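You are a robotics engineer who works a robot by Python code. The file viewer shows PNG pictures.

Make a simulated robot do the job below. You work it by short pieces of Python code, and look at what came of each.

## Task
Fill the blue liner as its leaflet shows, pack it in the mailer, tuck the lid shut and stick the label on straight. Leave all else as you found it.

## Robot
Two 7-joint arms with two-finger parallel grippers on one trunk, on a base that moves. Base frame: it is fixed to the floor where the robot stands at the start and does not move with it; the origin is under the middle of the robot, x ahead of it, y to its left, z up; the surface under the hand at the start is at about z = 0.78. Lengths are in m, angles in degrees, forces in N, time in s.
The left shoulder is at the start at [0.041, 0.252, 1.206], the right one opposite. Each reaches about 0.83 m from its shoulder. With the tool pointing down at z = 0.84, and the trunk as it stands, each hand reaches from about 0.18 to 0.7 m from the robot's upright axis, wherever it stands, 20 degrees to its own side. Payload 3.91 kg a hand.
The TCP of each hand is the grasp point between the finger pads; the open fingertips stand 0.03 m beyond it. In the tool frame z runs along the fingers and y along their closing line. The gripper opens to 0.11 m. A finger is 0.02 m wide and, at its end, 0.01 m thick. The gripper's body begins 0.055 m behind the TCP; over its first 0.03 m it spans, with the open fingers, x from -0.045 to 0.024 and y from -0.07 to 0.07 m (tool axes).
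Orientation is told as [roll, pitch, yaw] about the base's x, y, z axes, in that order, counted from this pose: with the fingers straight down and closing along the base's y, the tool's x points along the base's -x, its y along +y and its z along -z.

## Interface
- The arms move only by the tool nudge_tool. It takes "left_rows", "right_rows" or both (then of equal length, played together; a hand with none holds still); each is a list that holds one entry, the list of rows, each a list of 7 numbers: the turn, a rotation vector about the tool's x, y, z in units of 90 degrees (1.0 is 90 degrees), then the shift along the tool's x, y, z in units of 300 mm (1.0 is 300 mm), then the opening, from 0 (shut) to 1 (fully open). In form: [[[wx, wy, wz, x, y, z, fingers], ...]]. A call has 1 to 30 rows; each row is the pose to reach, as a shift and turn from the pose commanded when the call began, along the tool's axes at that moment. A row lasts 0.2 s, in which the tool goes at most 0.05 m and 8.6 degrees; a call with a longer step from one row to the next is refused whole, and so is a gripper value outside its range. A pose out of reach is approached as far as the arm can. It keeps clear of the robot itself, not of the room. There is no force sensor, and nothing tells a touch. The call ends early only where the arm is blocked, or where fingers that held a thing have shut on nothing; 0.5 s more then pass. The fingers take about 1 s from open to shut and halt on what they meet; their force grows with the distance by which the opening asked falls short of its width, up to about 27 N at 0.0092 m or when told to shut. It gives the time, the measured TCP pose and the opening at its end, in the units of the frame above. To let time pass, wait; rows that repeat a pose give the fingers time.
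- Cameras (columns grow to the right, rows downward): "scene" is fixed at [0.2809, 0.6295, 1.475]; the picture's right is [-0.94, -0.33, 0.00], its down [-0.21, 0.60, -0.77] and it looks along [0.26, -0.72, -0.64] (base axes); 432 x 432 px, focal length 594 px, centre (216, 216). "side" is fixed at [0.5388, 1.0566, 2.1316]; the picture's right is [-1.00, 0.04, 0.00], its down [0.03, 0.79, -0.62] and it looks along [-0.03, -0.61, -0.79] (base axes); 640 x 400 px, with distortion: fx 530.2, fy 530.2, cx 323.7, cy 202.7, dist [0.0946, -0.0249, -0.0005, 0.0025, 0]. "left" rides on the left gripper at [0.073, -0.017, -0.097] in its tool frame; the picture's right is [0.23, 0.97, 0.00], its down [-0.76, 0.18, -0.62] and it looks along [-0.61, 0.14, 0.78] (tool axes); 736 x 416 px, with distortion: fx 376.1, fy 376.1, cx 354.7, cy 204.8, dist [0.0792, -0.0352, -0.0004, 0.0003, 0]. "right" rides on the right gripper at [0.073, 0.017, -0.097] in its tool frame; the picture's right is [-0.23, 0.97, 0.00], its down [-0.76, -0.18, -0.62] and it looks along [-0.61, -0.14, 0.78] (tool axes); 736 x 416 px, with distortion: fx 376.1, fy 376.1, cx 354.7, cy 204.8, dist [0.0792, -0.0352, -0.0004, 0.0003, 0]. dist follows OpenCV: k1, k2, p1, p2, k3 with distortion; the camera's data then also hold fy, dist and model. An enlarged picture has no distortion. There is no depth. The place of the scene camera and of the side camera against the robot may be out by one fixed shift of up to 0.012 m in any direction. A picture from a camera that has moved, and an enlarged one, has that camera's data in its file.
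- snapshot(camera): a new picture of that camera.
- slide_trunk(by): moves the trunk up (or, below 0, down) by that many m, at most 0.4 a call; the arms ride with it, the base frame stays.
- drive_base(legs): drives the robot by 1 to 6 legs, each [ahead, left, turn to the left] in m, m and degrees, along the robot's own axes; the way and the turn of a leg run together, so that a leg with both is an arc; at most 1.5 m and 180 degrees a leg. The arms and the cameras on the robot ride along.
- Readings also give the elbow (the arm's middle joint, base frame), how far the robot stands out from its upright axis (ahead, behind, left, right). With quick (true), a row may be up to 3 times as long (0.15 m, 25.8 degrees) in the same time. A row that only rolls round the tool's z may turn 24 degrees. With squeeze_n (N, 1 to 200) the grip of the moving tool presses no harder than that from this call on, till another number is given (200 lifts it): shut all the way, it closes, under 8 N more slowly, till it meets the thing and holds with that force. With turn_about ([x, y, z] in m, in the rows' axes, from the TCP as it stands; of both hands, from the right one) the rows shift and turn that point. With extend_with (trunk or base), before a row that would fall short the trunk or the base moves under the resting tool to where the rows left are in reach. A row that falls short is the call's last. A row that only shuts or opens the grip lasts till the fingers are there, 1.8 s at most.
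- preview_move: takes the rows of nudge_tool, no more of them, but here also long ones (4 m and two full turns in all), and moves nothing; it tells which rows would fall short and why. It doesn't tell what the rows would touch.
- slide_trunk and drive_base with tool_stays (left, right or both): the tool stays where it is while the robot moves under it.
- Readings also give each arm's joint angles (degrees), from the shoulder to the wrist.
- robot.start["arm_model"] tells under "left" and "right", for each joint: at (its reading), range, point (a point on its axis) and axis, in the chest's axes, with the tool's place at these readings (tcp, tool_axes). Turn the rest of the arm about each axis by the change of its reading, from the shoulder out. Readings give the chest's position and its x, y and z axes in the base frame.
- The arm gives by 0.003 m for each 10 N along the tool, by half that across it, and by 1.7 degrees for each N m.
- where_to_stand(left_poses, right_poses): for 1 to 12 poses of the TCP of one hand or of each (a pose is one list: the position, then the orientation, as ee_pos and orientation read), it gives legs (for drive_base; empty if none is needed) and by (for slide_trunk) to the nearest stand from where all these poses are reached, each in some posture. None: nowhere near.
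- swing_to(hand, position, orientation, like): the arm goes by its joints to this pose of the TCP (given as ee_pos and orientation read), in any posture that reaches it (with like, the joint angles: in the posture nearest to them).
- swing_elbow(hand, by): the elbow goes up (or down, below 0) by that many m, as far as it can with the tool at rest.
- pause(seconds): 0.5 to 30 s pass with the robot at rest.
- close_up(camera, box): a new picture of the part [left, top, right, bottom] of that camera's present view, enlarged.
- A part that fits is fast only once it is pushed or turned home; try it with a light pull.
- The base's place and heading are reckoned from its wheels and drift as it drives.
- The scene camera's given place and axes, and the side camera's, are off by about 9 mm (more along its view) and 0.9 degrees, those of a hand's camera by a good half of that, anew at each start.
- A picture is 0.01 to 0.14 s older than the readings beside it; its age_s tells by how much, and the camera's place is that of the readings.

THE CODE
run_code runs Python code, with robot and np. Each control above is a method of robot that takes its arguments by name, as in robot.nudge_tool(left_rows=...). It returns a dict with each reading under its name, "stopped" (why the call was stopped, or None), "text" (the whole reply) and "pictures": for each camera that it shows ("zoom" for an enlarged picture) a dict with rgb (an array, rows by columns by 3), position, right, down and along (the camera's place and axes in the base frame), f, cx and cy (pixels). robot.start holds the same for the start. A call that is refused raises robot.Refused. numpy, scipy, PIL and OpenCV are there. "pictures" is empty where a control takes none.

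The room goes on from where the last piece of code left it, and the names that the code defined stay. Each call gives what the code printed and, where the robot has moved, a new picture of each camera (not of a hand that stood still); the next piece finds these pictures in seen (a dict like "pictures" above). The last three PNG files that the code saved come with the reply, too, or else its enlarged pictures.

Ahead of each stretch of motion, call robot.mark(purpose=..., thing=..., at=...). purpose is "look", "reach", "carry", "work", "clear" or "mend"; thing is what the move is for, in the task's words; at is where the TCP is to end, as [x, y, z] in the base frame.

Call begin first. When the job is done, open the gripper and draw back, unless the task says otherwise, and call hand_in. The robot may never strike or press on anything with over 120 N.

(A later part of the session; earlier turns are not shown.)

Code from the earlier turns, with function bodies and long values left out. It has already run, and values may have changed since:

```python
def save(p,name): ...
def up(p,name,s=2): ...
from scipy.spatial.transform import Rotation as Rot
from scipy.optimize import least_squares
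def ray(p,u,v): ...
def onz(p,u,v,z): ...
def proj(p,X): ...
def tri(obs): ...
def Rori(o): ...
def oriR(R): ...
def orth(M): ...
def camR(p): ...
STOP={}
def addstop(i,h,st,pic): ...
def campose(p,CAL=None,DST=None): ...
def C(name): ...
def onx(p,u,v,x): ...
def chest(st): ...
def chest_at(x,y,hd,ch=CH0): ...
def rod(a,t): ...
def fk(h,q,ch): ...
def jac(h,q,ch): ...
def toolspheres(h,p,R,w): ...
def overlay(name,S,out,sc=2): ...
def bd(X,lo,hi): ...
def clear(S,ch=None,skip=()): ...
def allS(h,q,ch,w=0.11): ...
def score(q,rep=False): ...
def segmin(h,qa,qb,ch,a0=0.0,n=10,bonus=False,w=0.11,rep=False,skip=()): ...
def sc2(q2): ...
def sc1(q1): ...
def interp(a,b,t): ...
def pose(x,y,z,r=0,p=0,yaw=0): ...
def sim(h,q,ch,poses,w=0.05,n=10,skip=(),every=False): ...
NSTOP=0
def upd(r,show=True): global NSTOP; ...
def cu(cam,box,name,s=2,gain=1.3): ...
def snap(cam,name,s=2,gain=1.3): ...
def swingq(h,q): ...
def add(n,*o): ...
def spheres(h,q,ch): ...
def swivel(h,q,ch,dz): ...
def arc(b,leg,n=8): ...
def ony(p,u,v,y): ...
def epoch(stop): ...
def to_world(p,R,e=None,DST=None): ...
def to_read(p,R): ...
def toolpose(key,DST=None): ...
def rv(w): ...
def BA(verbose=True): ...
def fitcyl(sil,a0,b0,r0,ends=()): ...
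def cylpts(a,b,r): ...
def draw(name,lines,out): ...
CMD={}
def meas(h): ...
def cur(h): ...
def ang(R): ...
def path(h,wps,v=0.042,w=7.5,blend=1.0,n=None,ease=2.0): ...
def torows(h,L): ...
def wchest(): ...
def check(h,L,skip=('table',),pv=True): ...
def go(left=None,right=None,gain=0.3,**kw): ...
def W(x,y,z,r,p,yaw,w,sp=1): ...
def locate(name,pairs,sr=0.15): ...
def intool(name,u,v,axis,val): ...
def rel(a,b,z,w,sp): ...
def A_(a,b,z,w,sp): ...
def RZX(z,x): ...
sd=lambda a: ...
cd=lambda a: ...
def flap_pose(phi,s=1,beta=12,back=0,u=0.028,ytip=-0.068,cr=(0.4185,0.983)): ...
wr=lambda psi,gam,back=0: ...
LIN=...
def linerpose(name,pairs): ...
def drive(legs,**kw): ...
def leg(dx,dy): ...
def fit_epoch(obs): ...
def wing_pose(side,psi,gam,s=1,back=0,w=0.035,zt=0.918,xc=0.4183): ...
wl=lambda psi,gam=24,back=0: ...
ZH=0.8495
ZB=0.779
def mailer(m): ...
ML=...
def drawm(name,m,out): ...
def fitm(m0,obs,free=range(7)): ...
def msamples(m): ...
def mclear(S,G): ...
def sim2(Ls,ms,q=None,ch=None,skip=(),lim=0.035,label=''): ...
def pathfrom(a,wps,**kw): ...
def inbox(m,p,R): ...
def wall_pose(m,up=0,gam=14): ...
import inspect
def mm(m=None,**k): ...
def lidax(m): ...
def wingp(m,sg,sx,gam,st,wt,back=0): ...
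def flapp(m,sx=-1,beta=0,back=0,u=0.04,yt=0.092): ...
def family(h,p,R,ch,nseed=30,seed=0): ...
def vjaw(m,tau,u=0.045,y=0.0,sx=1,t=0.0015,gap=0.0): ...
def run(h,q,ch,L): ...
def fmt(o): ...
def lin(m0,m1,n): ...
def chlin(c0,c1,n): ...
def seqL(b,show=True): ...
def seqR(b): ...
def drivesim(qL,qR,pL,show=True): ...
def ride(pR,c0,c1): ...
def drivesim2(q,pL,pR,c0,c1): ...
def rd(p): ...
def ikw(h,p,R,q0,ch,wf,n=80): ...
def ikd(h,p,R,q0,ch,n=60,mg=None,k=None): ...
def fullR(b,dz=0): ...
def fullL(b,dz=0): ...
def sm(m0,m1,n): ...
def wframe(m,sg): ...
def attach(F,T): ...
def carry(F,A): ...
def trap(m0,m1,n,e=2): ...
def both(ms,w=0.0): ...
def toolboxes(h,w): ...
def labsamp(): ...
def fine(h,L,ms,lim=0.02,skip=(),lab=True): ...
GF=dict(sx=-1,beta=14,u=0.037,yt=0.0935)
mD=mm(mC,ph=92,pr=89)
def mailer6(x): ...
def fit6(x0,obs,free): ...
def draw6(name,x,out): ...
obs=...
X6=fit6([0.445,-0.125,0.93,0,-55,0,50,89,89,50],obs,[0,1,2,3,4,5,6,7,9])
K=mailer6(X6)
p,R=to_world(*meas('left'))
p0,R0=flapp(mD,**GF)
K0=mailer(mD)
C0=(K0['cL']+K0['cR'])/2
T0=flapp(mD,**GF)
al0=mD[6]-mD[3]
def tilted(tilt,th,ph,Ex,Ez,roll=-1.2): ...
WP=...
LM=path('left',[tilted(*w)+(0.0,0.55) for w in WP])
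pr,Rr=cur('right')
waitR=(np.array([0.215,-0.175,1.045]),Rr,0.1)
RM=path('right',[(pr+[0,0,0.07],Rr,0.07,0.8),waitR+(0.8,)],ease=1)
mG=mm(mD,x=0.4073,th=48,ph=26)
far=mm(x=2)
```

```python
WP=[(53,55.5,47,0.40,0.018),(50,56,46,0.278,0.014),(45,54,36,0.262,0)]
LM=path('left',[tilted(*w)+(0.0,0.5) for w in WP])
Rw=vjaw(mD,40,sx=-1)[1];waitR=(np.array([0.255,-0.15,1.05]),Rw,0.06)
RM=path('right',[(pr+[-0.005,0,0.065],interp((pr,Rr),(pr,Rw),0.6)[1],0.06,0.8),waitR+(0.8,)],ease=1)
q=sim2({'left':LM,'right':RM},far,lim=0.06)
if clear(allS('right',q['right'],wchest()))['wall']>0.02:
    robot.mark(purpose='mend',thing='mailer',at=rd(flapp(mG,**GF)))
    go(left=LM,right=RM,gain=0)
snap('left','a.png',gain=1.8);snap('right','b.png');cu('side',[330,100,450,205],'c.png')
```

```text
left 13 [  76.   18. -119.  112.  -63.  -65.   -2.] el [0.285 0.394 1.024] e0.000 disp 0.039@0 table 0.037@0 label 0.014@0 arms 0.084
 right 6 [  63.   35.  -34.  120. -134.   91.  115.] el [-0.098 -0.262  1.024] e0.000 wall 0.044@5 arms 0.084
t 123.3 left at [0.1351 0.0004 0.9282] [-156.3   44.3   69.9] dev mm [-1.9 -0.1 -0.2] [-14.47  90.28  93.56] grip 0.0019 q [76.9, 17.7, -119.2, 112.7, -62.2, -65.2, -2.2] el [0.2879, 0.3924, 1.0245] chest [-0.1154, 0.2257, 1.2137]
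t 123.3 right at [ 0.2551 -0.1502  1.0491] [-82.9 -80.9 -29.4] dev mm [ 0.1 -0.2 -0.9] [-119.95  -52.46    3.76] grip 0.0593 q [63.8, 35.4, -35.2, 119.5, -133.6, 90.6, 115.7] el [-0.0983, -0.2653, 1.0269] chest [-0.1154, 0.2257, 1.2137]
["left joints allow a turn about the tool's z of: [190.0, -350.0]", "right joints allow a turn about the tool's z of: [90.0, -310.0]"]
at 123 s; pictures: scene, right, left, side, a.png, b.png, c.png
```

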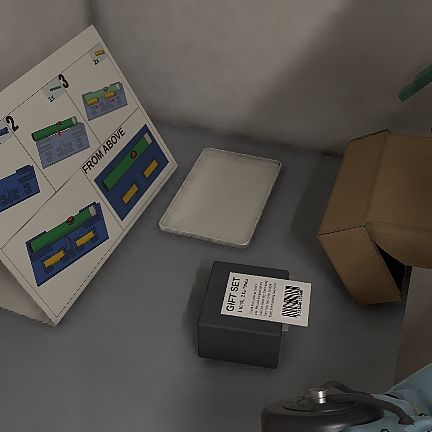

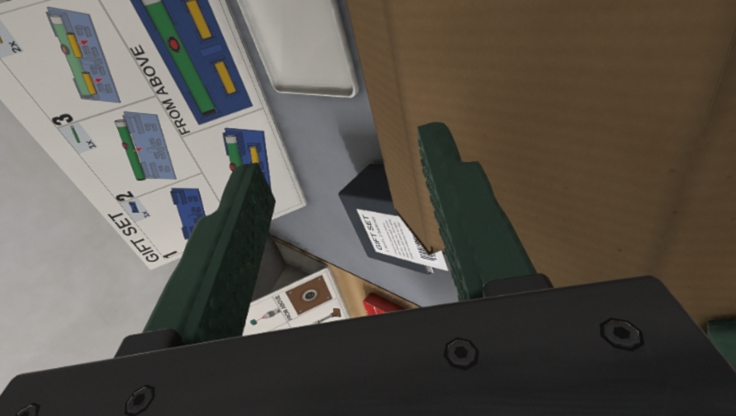

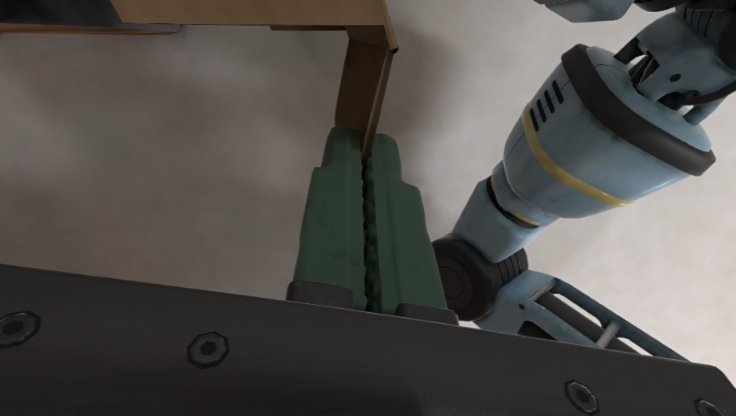

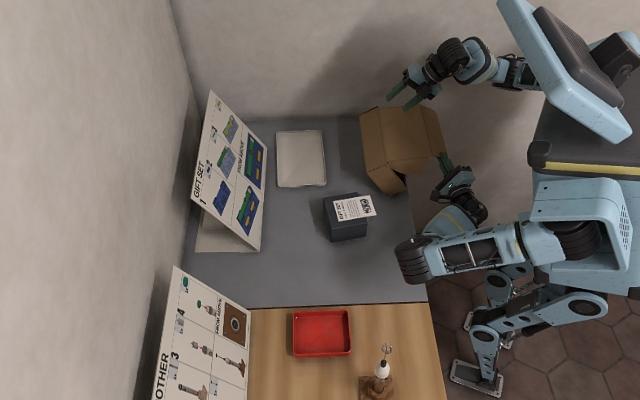

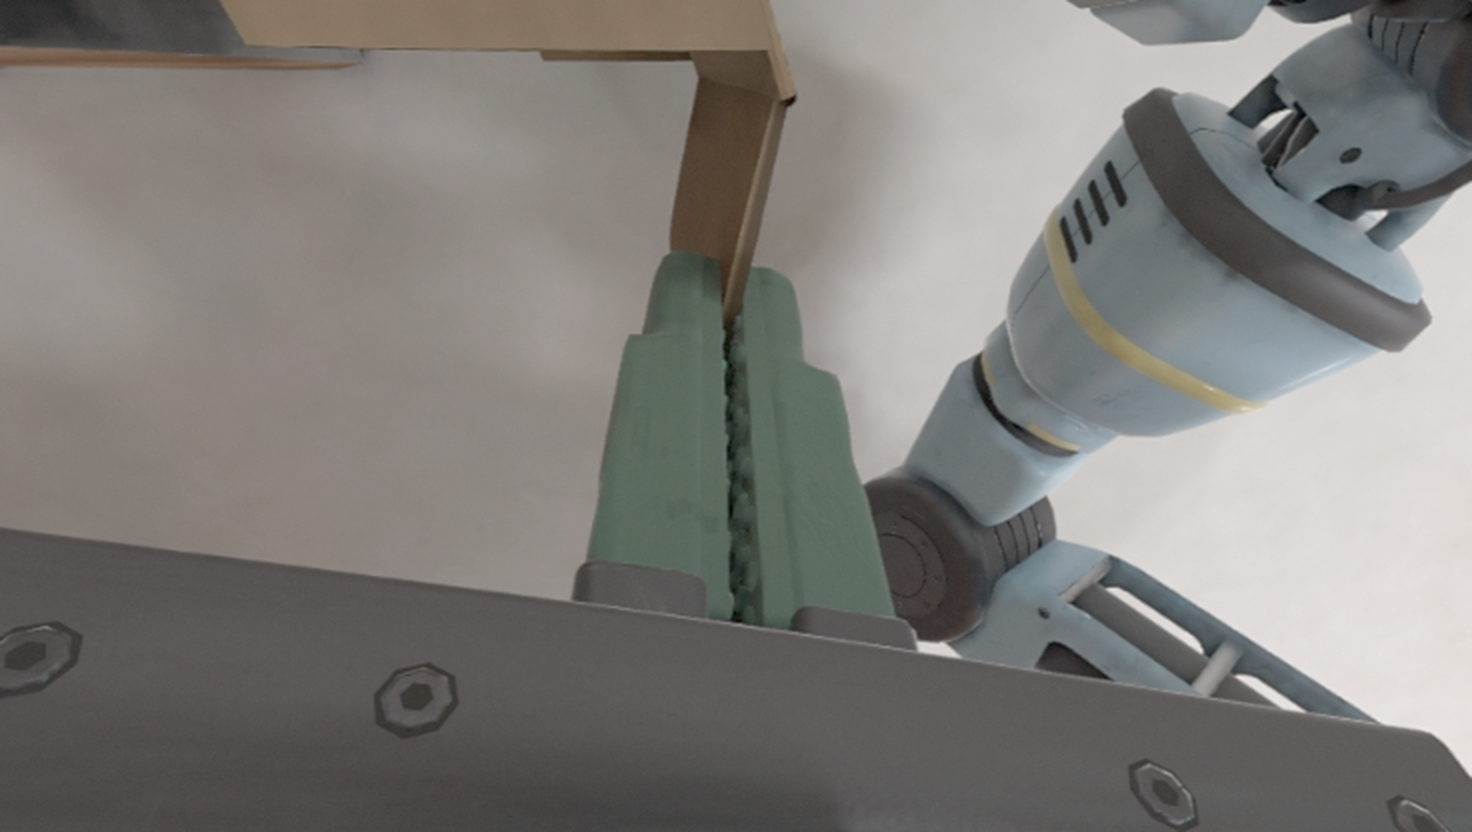

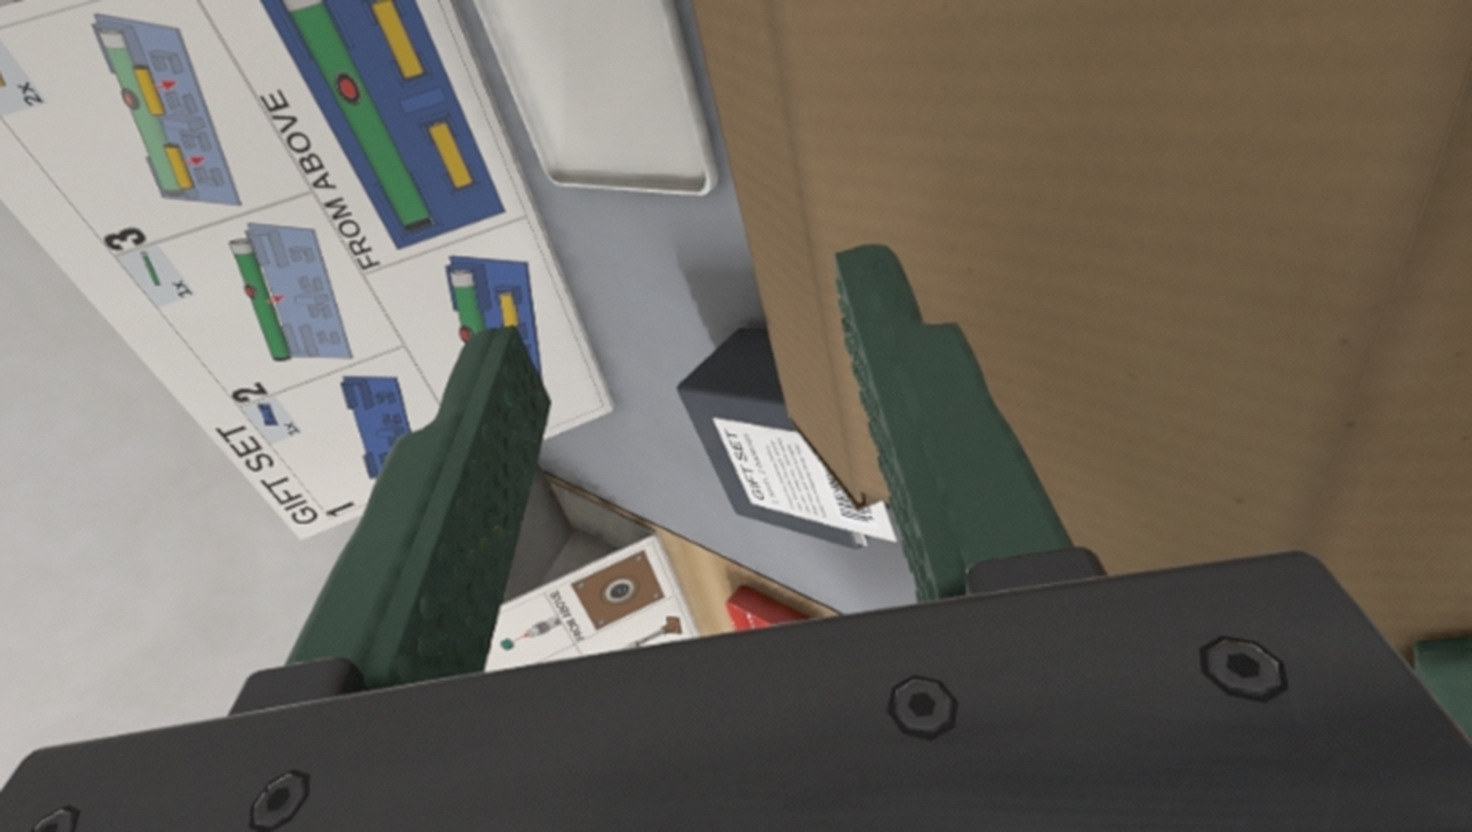

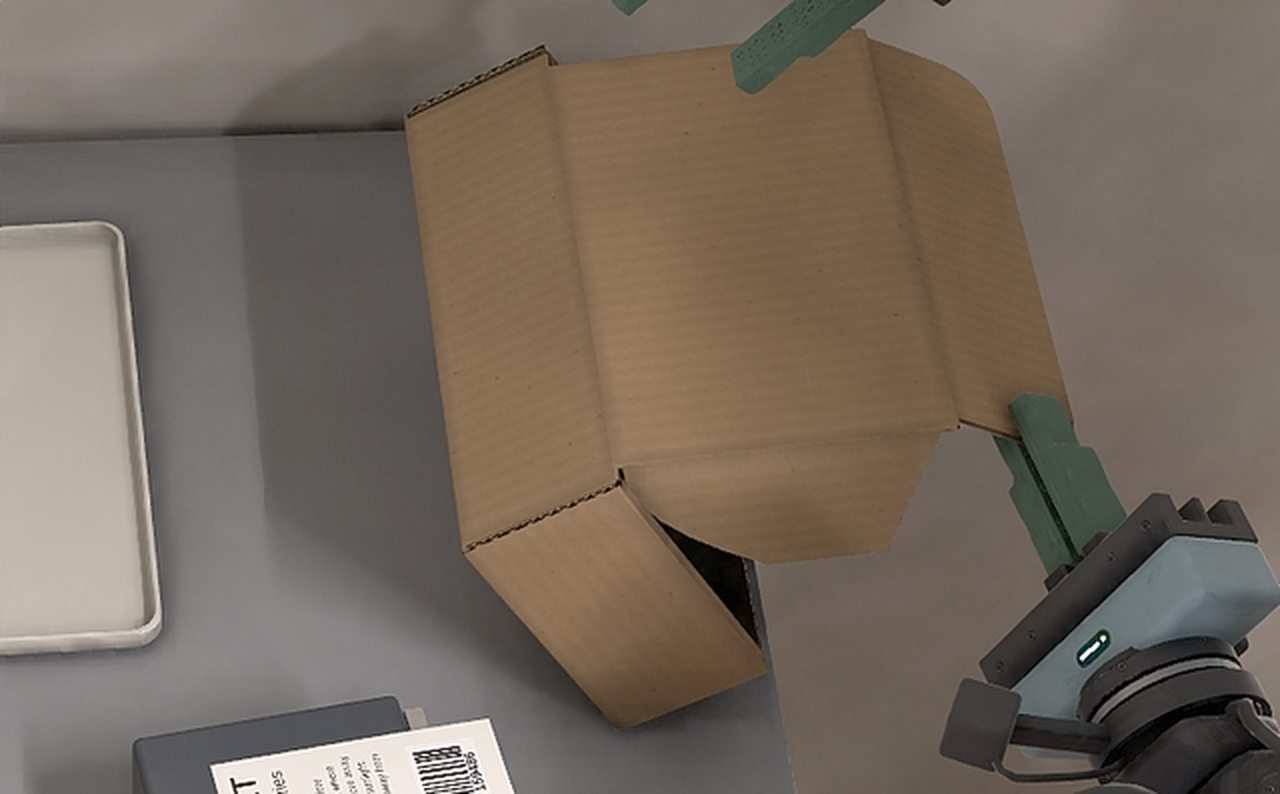

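```python
import types
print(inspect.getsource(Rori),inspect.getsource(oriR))
R0=np.diag([-1.,1,-1])
def names(co):
    s=set(co.co_names)
    for c in co.co_consts:
        if isinstance(c,types.CodeType):s|=names(c)
    return s
use={}
for k,f in list(globals().items()):
    if isinstance(f,types.FunctionType) and f.__globals__ is globals():
        for n in names(f.__code__):
            if n in globals() and not callable(globals()[n]) and not isinstance(globals()[n],types.ModuleType):use.setdefault(n,[]).append(k)
print({k:v[:3] for k,v in use.items()})
for c in('left','right'):STOP.pop((NSTOP,c),None)
for h in('left','right'):
    m_=meas(h);print(h,(m_[0]-CMD[h][0]).round(4),np.degrees(Rot.from_matrix(m_[1]@CMD[h][1].T).as_rotvec()).round(2))
snap('left','a.png',gain=1.8);cu('scene',[290,170,432,312],'e.png',gain=1.8);cu('side',[380,152,425,192],'f.png',gain=1.8)
obs=[('c','BLb',463,550),('c','BLt',621,483),('c','BRb',404,118),('c','BRt',546,45),('c','FLt',768,671),('c','cL',958,428),('c','wLt',889,549),('c','wLc',766,563),('c','wLr',943,432),('c','cR',865,30),('a','wLt',246,45),('a','cL',790,101)]
X7=fit6([0.31,-0.12,0.93,0,-48,0,58,89,89,36],obs,[0,1,2,3,4,5,6,7]);K=mailer6(X7)
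for k in('FLb','FRb','cL','cR'):print(k,K[k])
```

```text
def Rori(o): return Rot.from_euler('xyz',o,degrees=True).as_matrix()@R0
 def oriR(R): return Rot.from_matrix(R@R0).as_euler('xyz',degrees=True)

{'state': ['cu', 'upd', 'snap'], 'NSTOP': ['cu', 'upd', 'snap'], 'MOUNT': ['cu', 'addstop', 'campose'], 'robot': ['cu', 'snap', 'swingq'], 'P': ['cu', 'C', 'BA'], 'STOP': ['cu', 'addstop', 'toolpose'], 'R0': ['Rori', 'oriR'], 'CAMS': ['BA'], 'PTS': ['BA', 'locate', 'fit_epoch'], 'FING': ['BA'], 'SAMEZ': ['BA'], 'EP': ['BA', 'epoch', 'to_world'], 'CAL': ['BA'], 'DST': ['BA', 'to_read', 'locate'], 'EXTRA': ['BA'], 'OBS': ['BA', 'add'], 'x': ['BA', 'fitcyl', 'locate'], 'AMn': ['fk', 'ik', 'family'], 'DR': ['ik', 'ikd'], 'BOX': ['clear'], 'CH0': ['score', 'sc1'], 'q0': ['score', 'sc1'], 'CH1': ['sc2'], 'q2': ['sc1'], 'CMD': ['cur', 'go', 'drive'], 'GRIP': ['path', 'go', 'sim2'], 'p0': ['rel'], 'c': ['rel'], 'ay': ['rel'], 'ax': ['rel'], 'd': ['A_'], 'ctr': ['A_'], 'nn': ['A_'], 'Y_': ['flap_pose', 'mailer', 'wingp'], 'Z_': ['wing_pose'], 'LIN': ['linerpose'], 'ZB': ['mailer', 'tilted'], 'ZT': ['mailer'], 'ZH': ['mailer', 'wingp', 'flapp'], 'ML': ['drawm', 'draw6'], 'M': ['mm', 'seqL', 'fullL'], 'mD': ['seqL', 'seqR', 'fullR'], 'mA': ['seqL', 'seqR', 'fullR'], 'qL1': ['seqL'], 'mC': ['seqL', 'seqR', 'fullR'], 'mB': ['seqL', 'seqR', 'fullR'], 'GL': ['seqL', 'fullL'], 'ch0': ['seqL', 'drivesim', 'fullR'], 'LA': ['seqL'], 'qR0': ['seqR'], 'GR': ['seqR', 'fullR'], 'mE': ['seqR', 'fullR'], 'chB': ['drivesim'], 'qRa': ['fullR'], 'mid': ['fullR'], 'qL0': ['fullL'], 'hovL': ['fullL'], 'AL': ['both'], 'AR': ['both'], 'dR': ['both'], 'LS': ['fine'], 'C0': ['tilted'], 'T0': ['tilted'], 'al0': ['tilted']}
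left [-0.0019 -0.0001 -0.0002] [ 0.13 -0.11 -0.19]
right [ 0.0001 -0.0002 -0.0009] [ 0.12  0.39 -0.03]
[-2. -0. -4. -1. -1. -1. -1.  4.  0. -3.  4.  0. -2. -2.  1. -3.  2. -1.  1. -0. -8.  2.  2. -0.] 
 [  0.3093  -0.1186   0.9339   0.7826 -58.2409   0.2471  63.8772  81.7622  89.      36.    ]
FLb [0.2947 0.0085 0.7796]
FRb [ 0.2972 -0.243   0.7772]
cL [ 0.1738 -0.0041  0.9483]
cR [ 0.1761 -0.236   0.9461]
at 123 s; pictures: a.png, e.png, f.png
```

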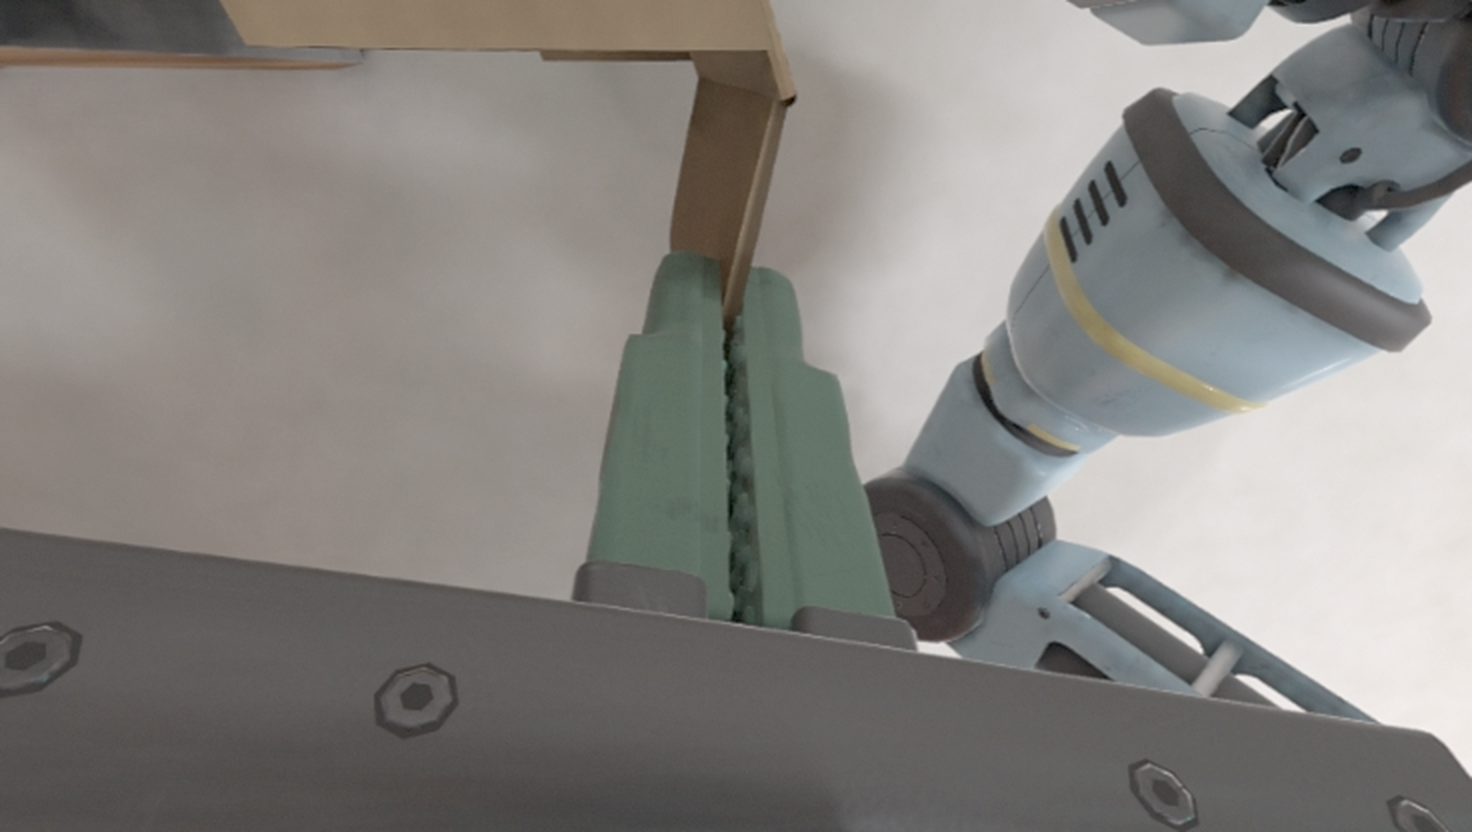

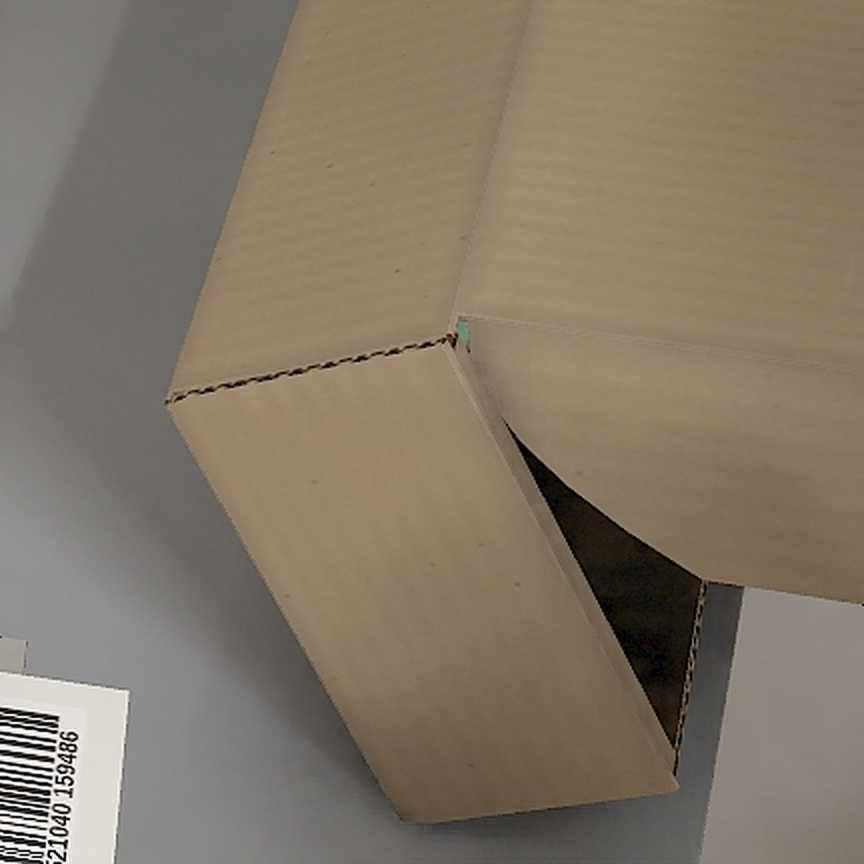

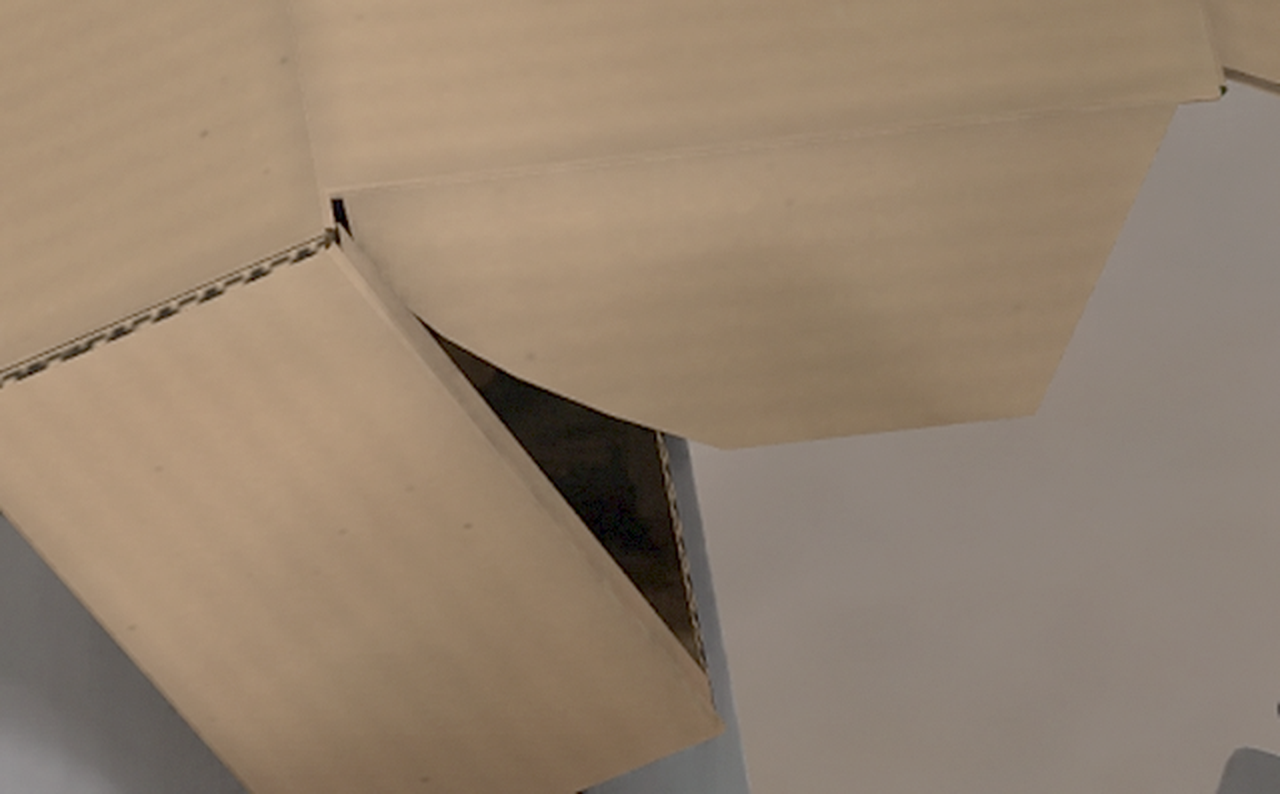

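```python
WP=[(46,57,32,0.297,0),(35,51,31,0.297,0),(23,47,30,0.297,0),(10,45,29,0.295,0),(0,46,27,0.270,-0.001)]
LM=path('left',[tilted(*w)+(0.0,0.5) for w in WP])
q=sim2({'left':LM},far,lim=0.06);fine('left',LM,far)
robot.mark(purpose='mend',thing='mailer',at=rd(LM[-1]))
go(left=LM,gain=0)
snap('left','a.png',gain=1.5);snap('right','b.png',gain=1.8);cu('side',[320,90,440,205],'c.png')
```

```text
left 15 [  86.   32. -107.  112.  -43.  -40.   40.] el [0.321 0.457 1.084] e0.000 label 0.055@14 arms 0.121
  fine left 
t 126.5 left at [0.2712 0.0001 0.9642] [  85.3  -17.6 -164.4] dev mm [-1.9 -0.5  3.5] [-0.47 -0.77 -0.4 ] grip 0.002 q [85.3, 31.8, -105.8, 112.4, -43.8, -39.5, 38.8] el [0.3232, 0.4564, 1.08] chest [-0.1156, 0.2256, 1.2135]
["left joints allow a turn about the tool's z of: [240.0, -280.0]"]
at 126 s; pictures: scene, left, side, a.png, b.png, c.png
```

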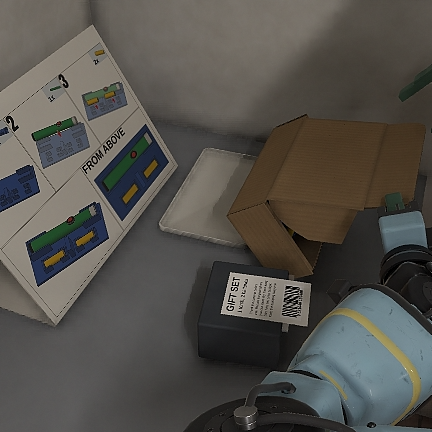

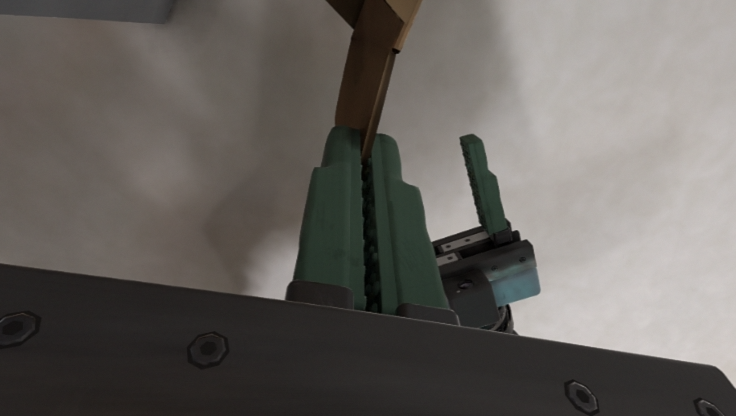

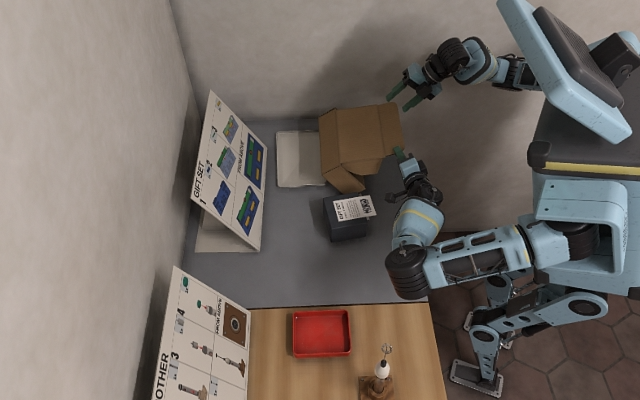

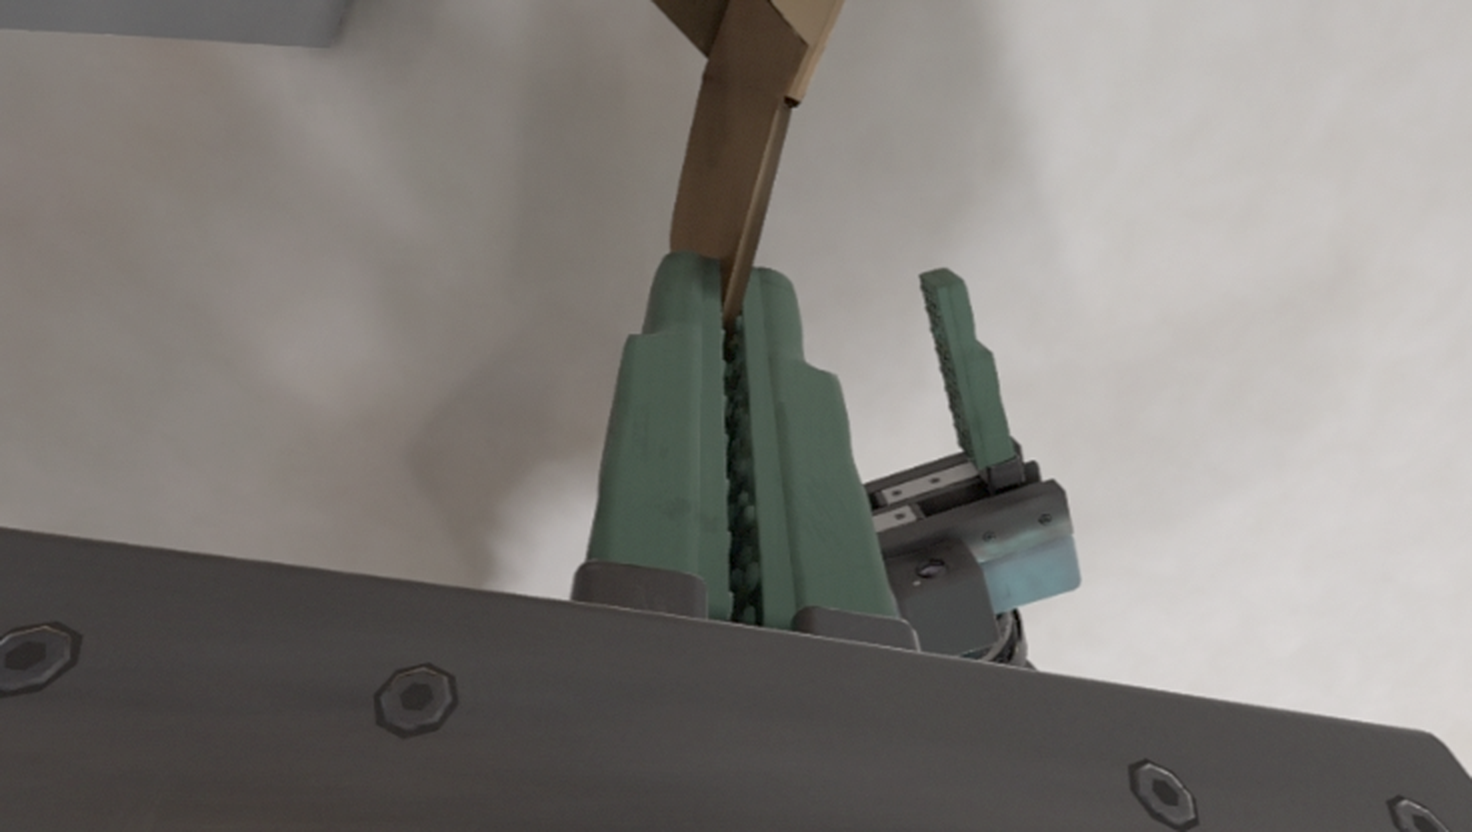

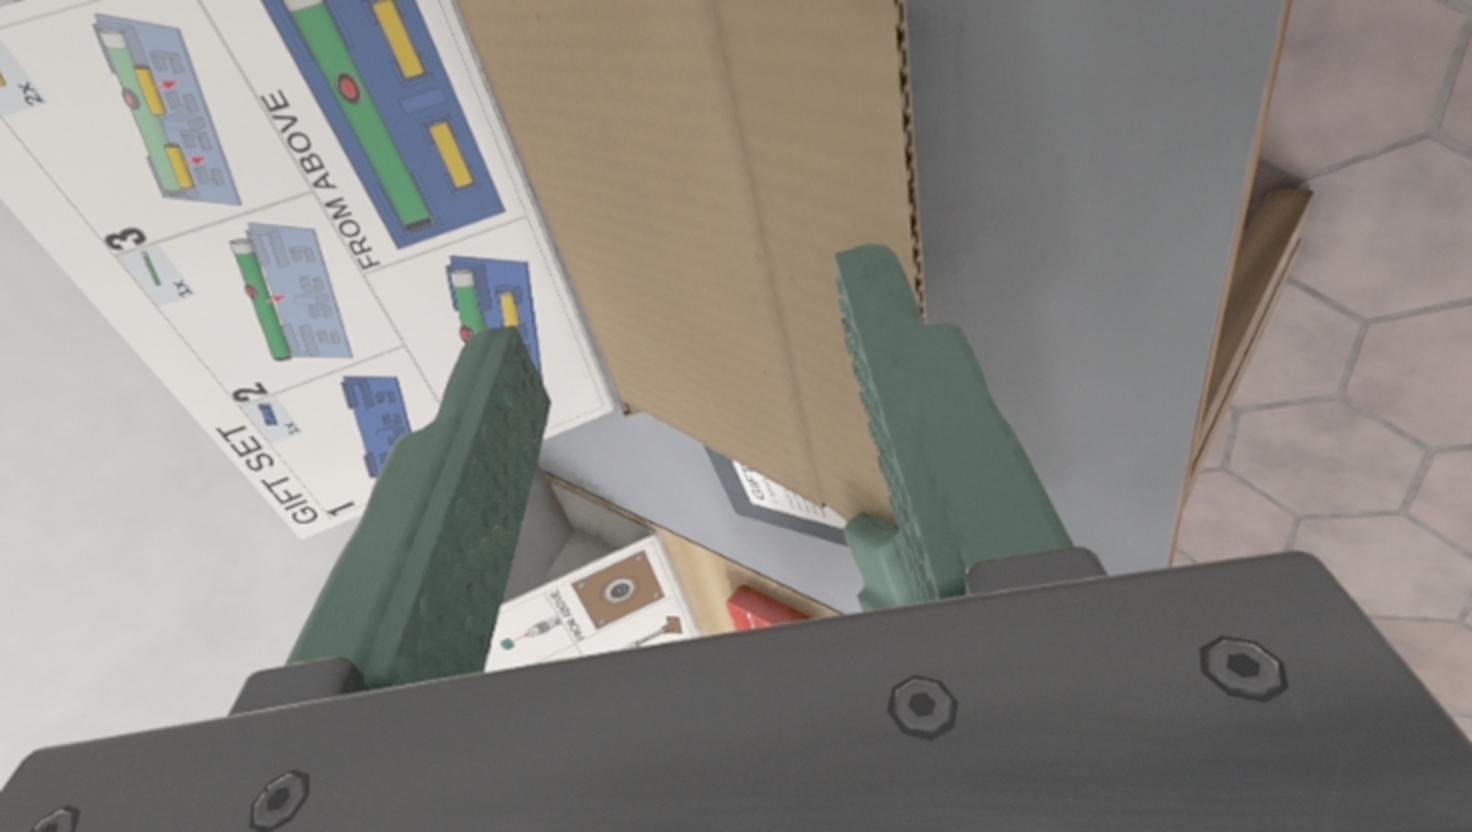

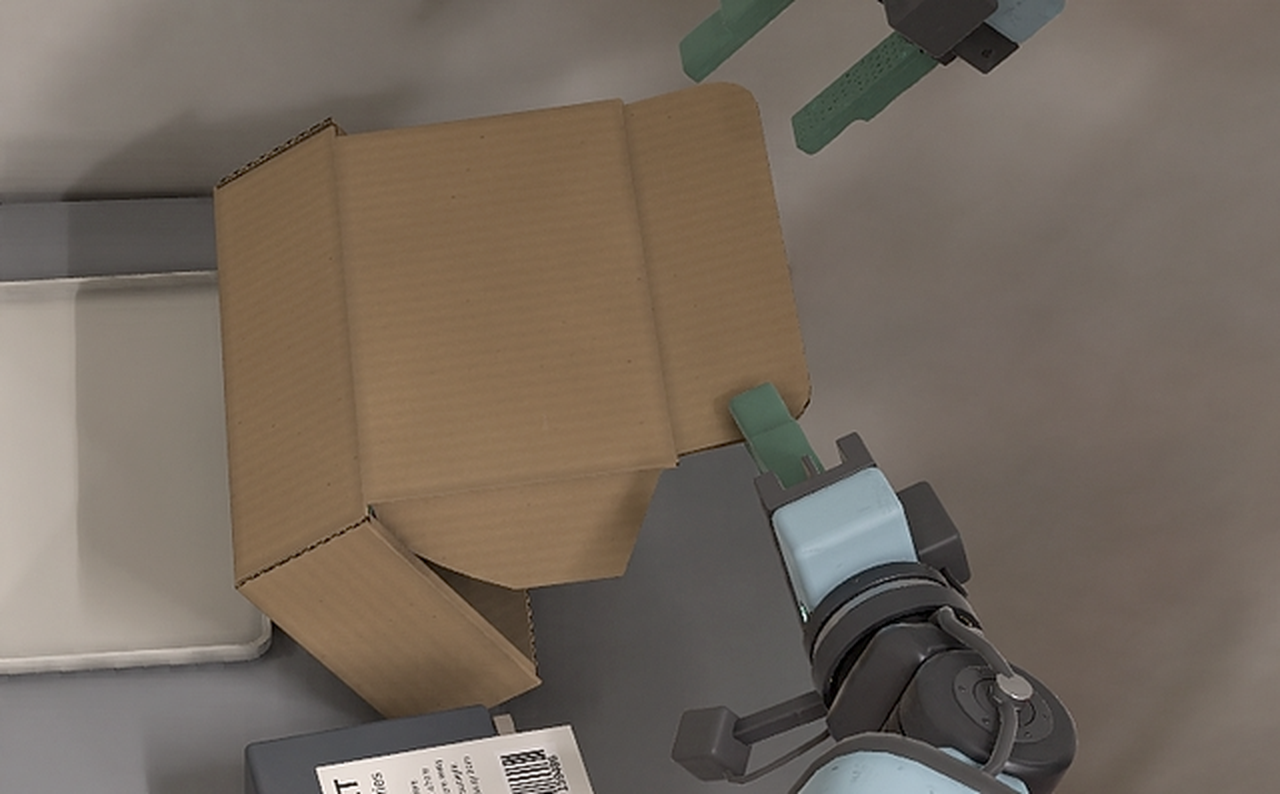

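```python
cu('scene',[200,90,432,322],'e.png',gain=1.8);cu('scene',[250,185,330,280],'f.png',gain=2.0)
obs=[('c','BLb',234,586),('c','BLt',371,519),('c','BRb',214,188),('c','BRt',332,117),('c','FLt',541,683),('c','cL',678,464),('c','wLt',626,575),('c','wLc',518,589),('c','wLr',663,467),('c','cR',622,99),('a','cL',793,102),('b','cL',824,505),('b','BLt',626,416),('c','fR1',706,84)]
X7=fit6([0.45,-0.12,0.93,0,-52,0,58,85,89,-10],obs,[0,1,2,3,4,5,6,7,9]);K=mailer6(X7)
for k in('FLb','FRb','cL','cR'):print(k,K[k])
draw6('e',X7,'c2.png')
```

```text
[-1.  0. -7.  0. -1.  1. -1.  4. -1. -2.  1. -0. -1.  0. -3. -0.  2. -0.  0. -2. -1.  0.  1.  6. -1. -2.  2. -0.] 
 [  0.447   -0.1212   0.9317   0.3292 -53.9253  -0.1238  61.8642  80.2582  89.      -7.2402]
FLb [0.4219 0.0055 0.7783]
FRb [ 0.422  -0.2461  0.7769]
cL [ 0.3132 -0.0054  0.951 ]
cR [ 0.3134 -0.2374  0.9497]
at 126 s; pictures: e.png, f.png, c2.png
```

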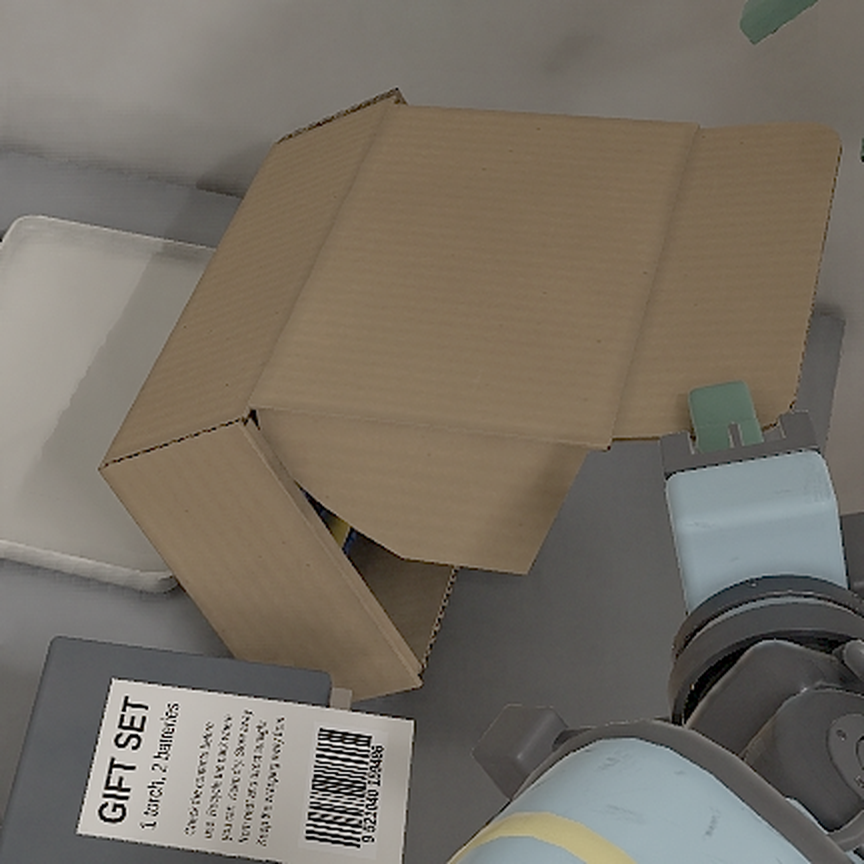

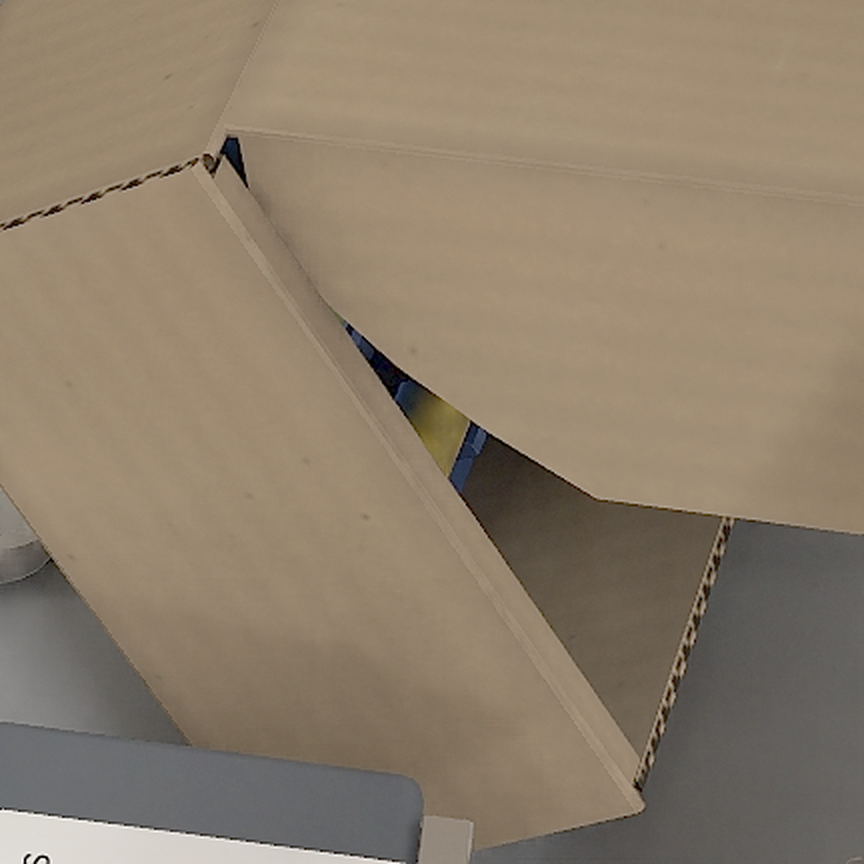

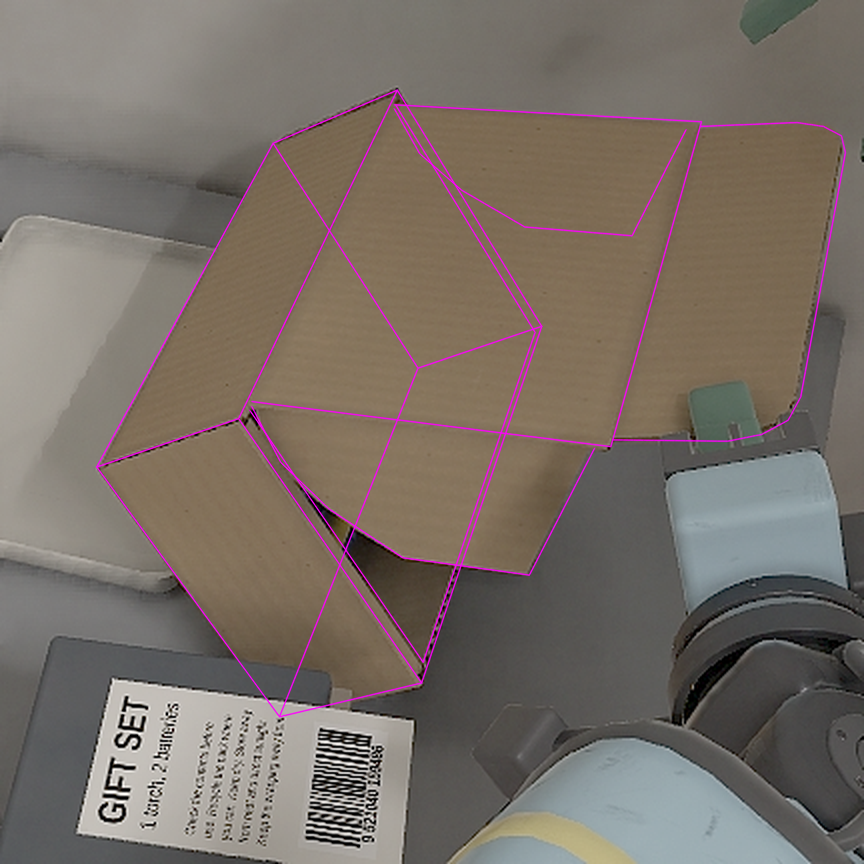

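```python
WP=[(45,62,16,0.421,0),(31,61,23,0.405,0),(19,60,24,0.335,0),(8,59,24,0.283,0),(0,56,22,0.270,0)]
LM=path('left',[tilted(*w)+(0.0,0.55) for w in WP])
waitR=(np.array([0.255,-0.145,1.075]),vjaw(mD,43,sx=-1)[1],0.09)
RM=path('right',[waitR+(0.4,)])
q=sim2({'left':LM,'right':RM},far,lim=0.06);fine('left',LM,far)
if clear(allS('right',q['right'],wchest()))['wall']>0.02:
    robot.mark(purpose='mend',thing='mailer',at=rd(LM[-1]))
    go(left=LM,right=RM,gain=0)
snap('left','a.png',gain=1.5);snap('right','b.png',gain=1.8);cu('side',[320,80,440,200],'c.png')
```

```text
left 15 [  89.   35. -103.  113.  -32.  -32.   47.] el [0.328 0.47  1.106] e0.000 label 0.055@0 arms 0.122
 right 3 [  65.   35.  -34.  122. -134.   91.  117.] el [-0.092 -0.267  1.032] e0.000 wall 0.039@2 arms 0.122
  fine left 
t 130.3 left at [0.2924 0.0007 0.992 ] [  80.8  -31.6 -162.6] dev mm [-4.3  0.2  5. ] [-0.65 -1.2  -0.32] grip 0.0022 q [89.7, 34.6, -102.7, 113.6, -32.4, -32.7, 46.6] el [0.3305, 0.4706, 1.1061] chest [-0.1159, 0.226, 1.2132]
t 130.3 right at [ 0.2553 -0.1448  1.074 ] [-42.9  -0.2  90.3] dev mm [ 0.3  0.2 -1. ] [0.19 0.07 0.01] grip 0.0903 q [65.3, 35.0, -33.9, 121.4, -133.6, 90.9, 116.7] el [-0.0906, -0.2654, 1.0285] chest [-0.1159, 0.226, 1.2132]
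["left joints allow a turn about the tool's z of: [260.0, -270.0]", "right joints allow a turn about the tool's z of: [90.0, -340.0]"]
at 130 s; pictures: scene, right, left, side, a.png, b.png, c.png
```

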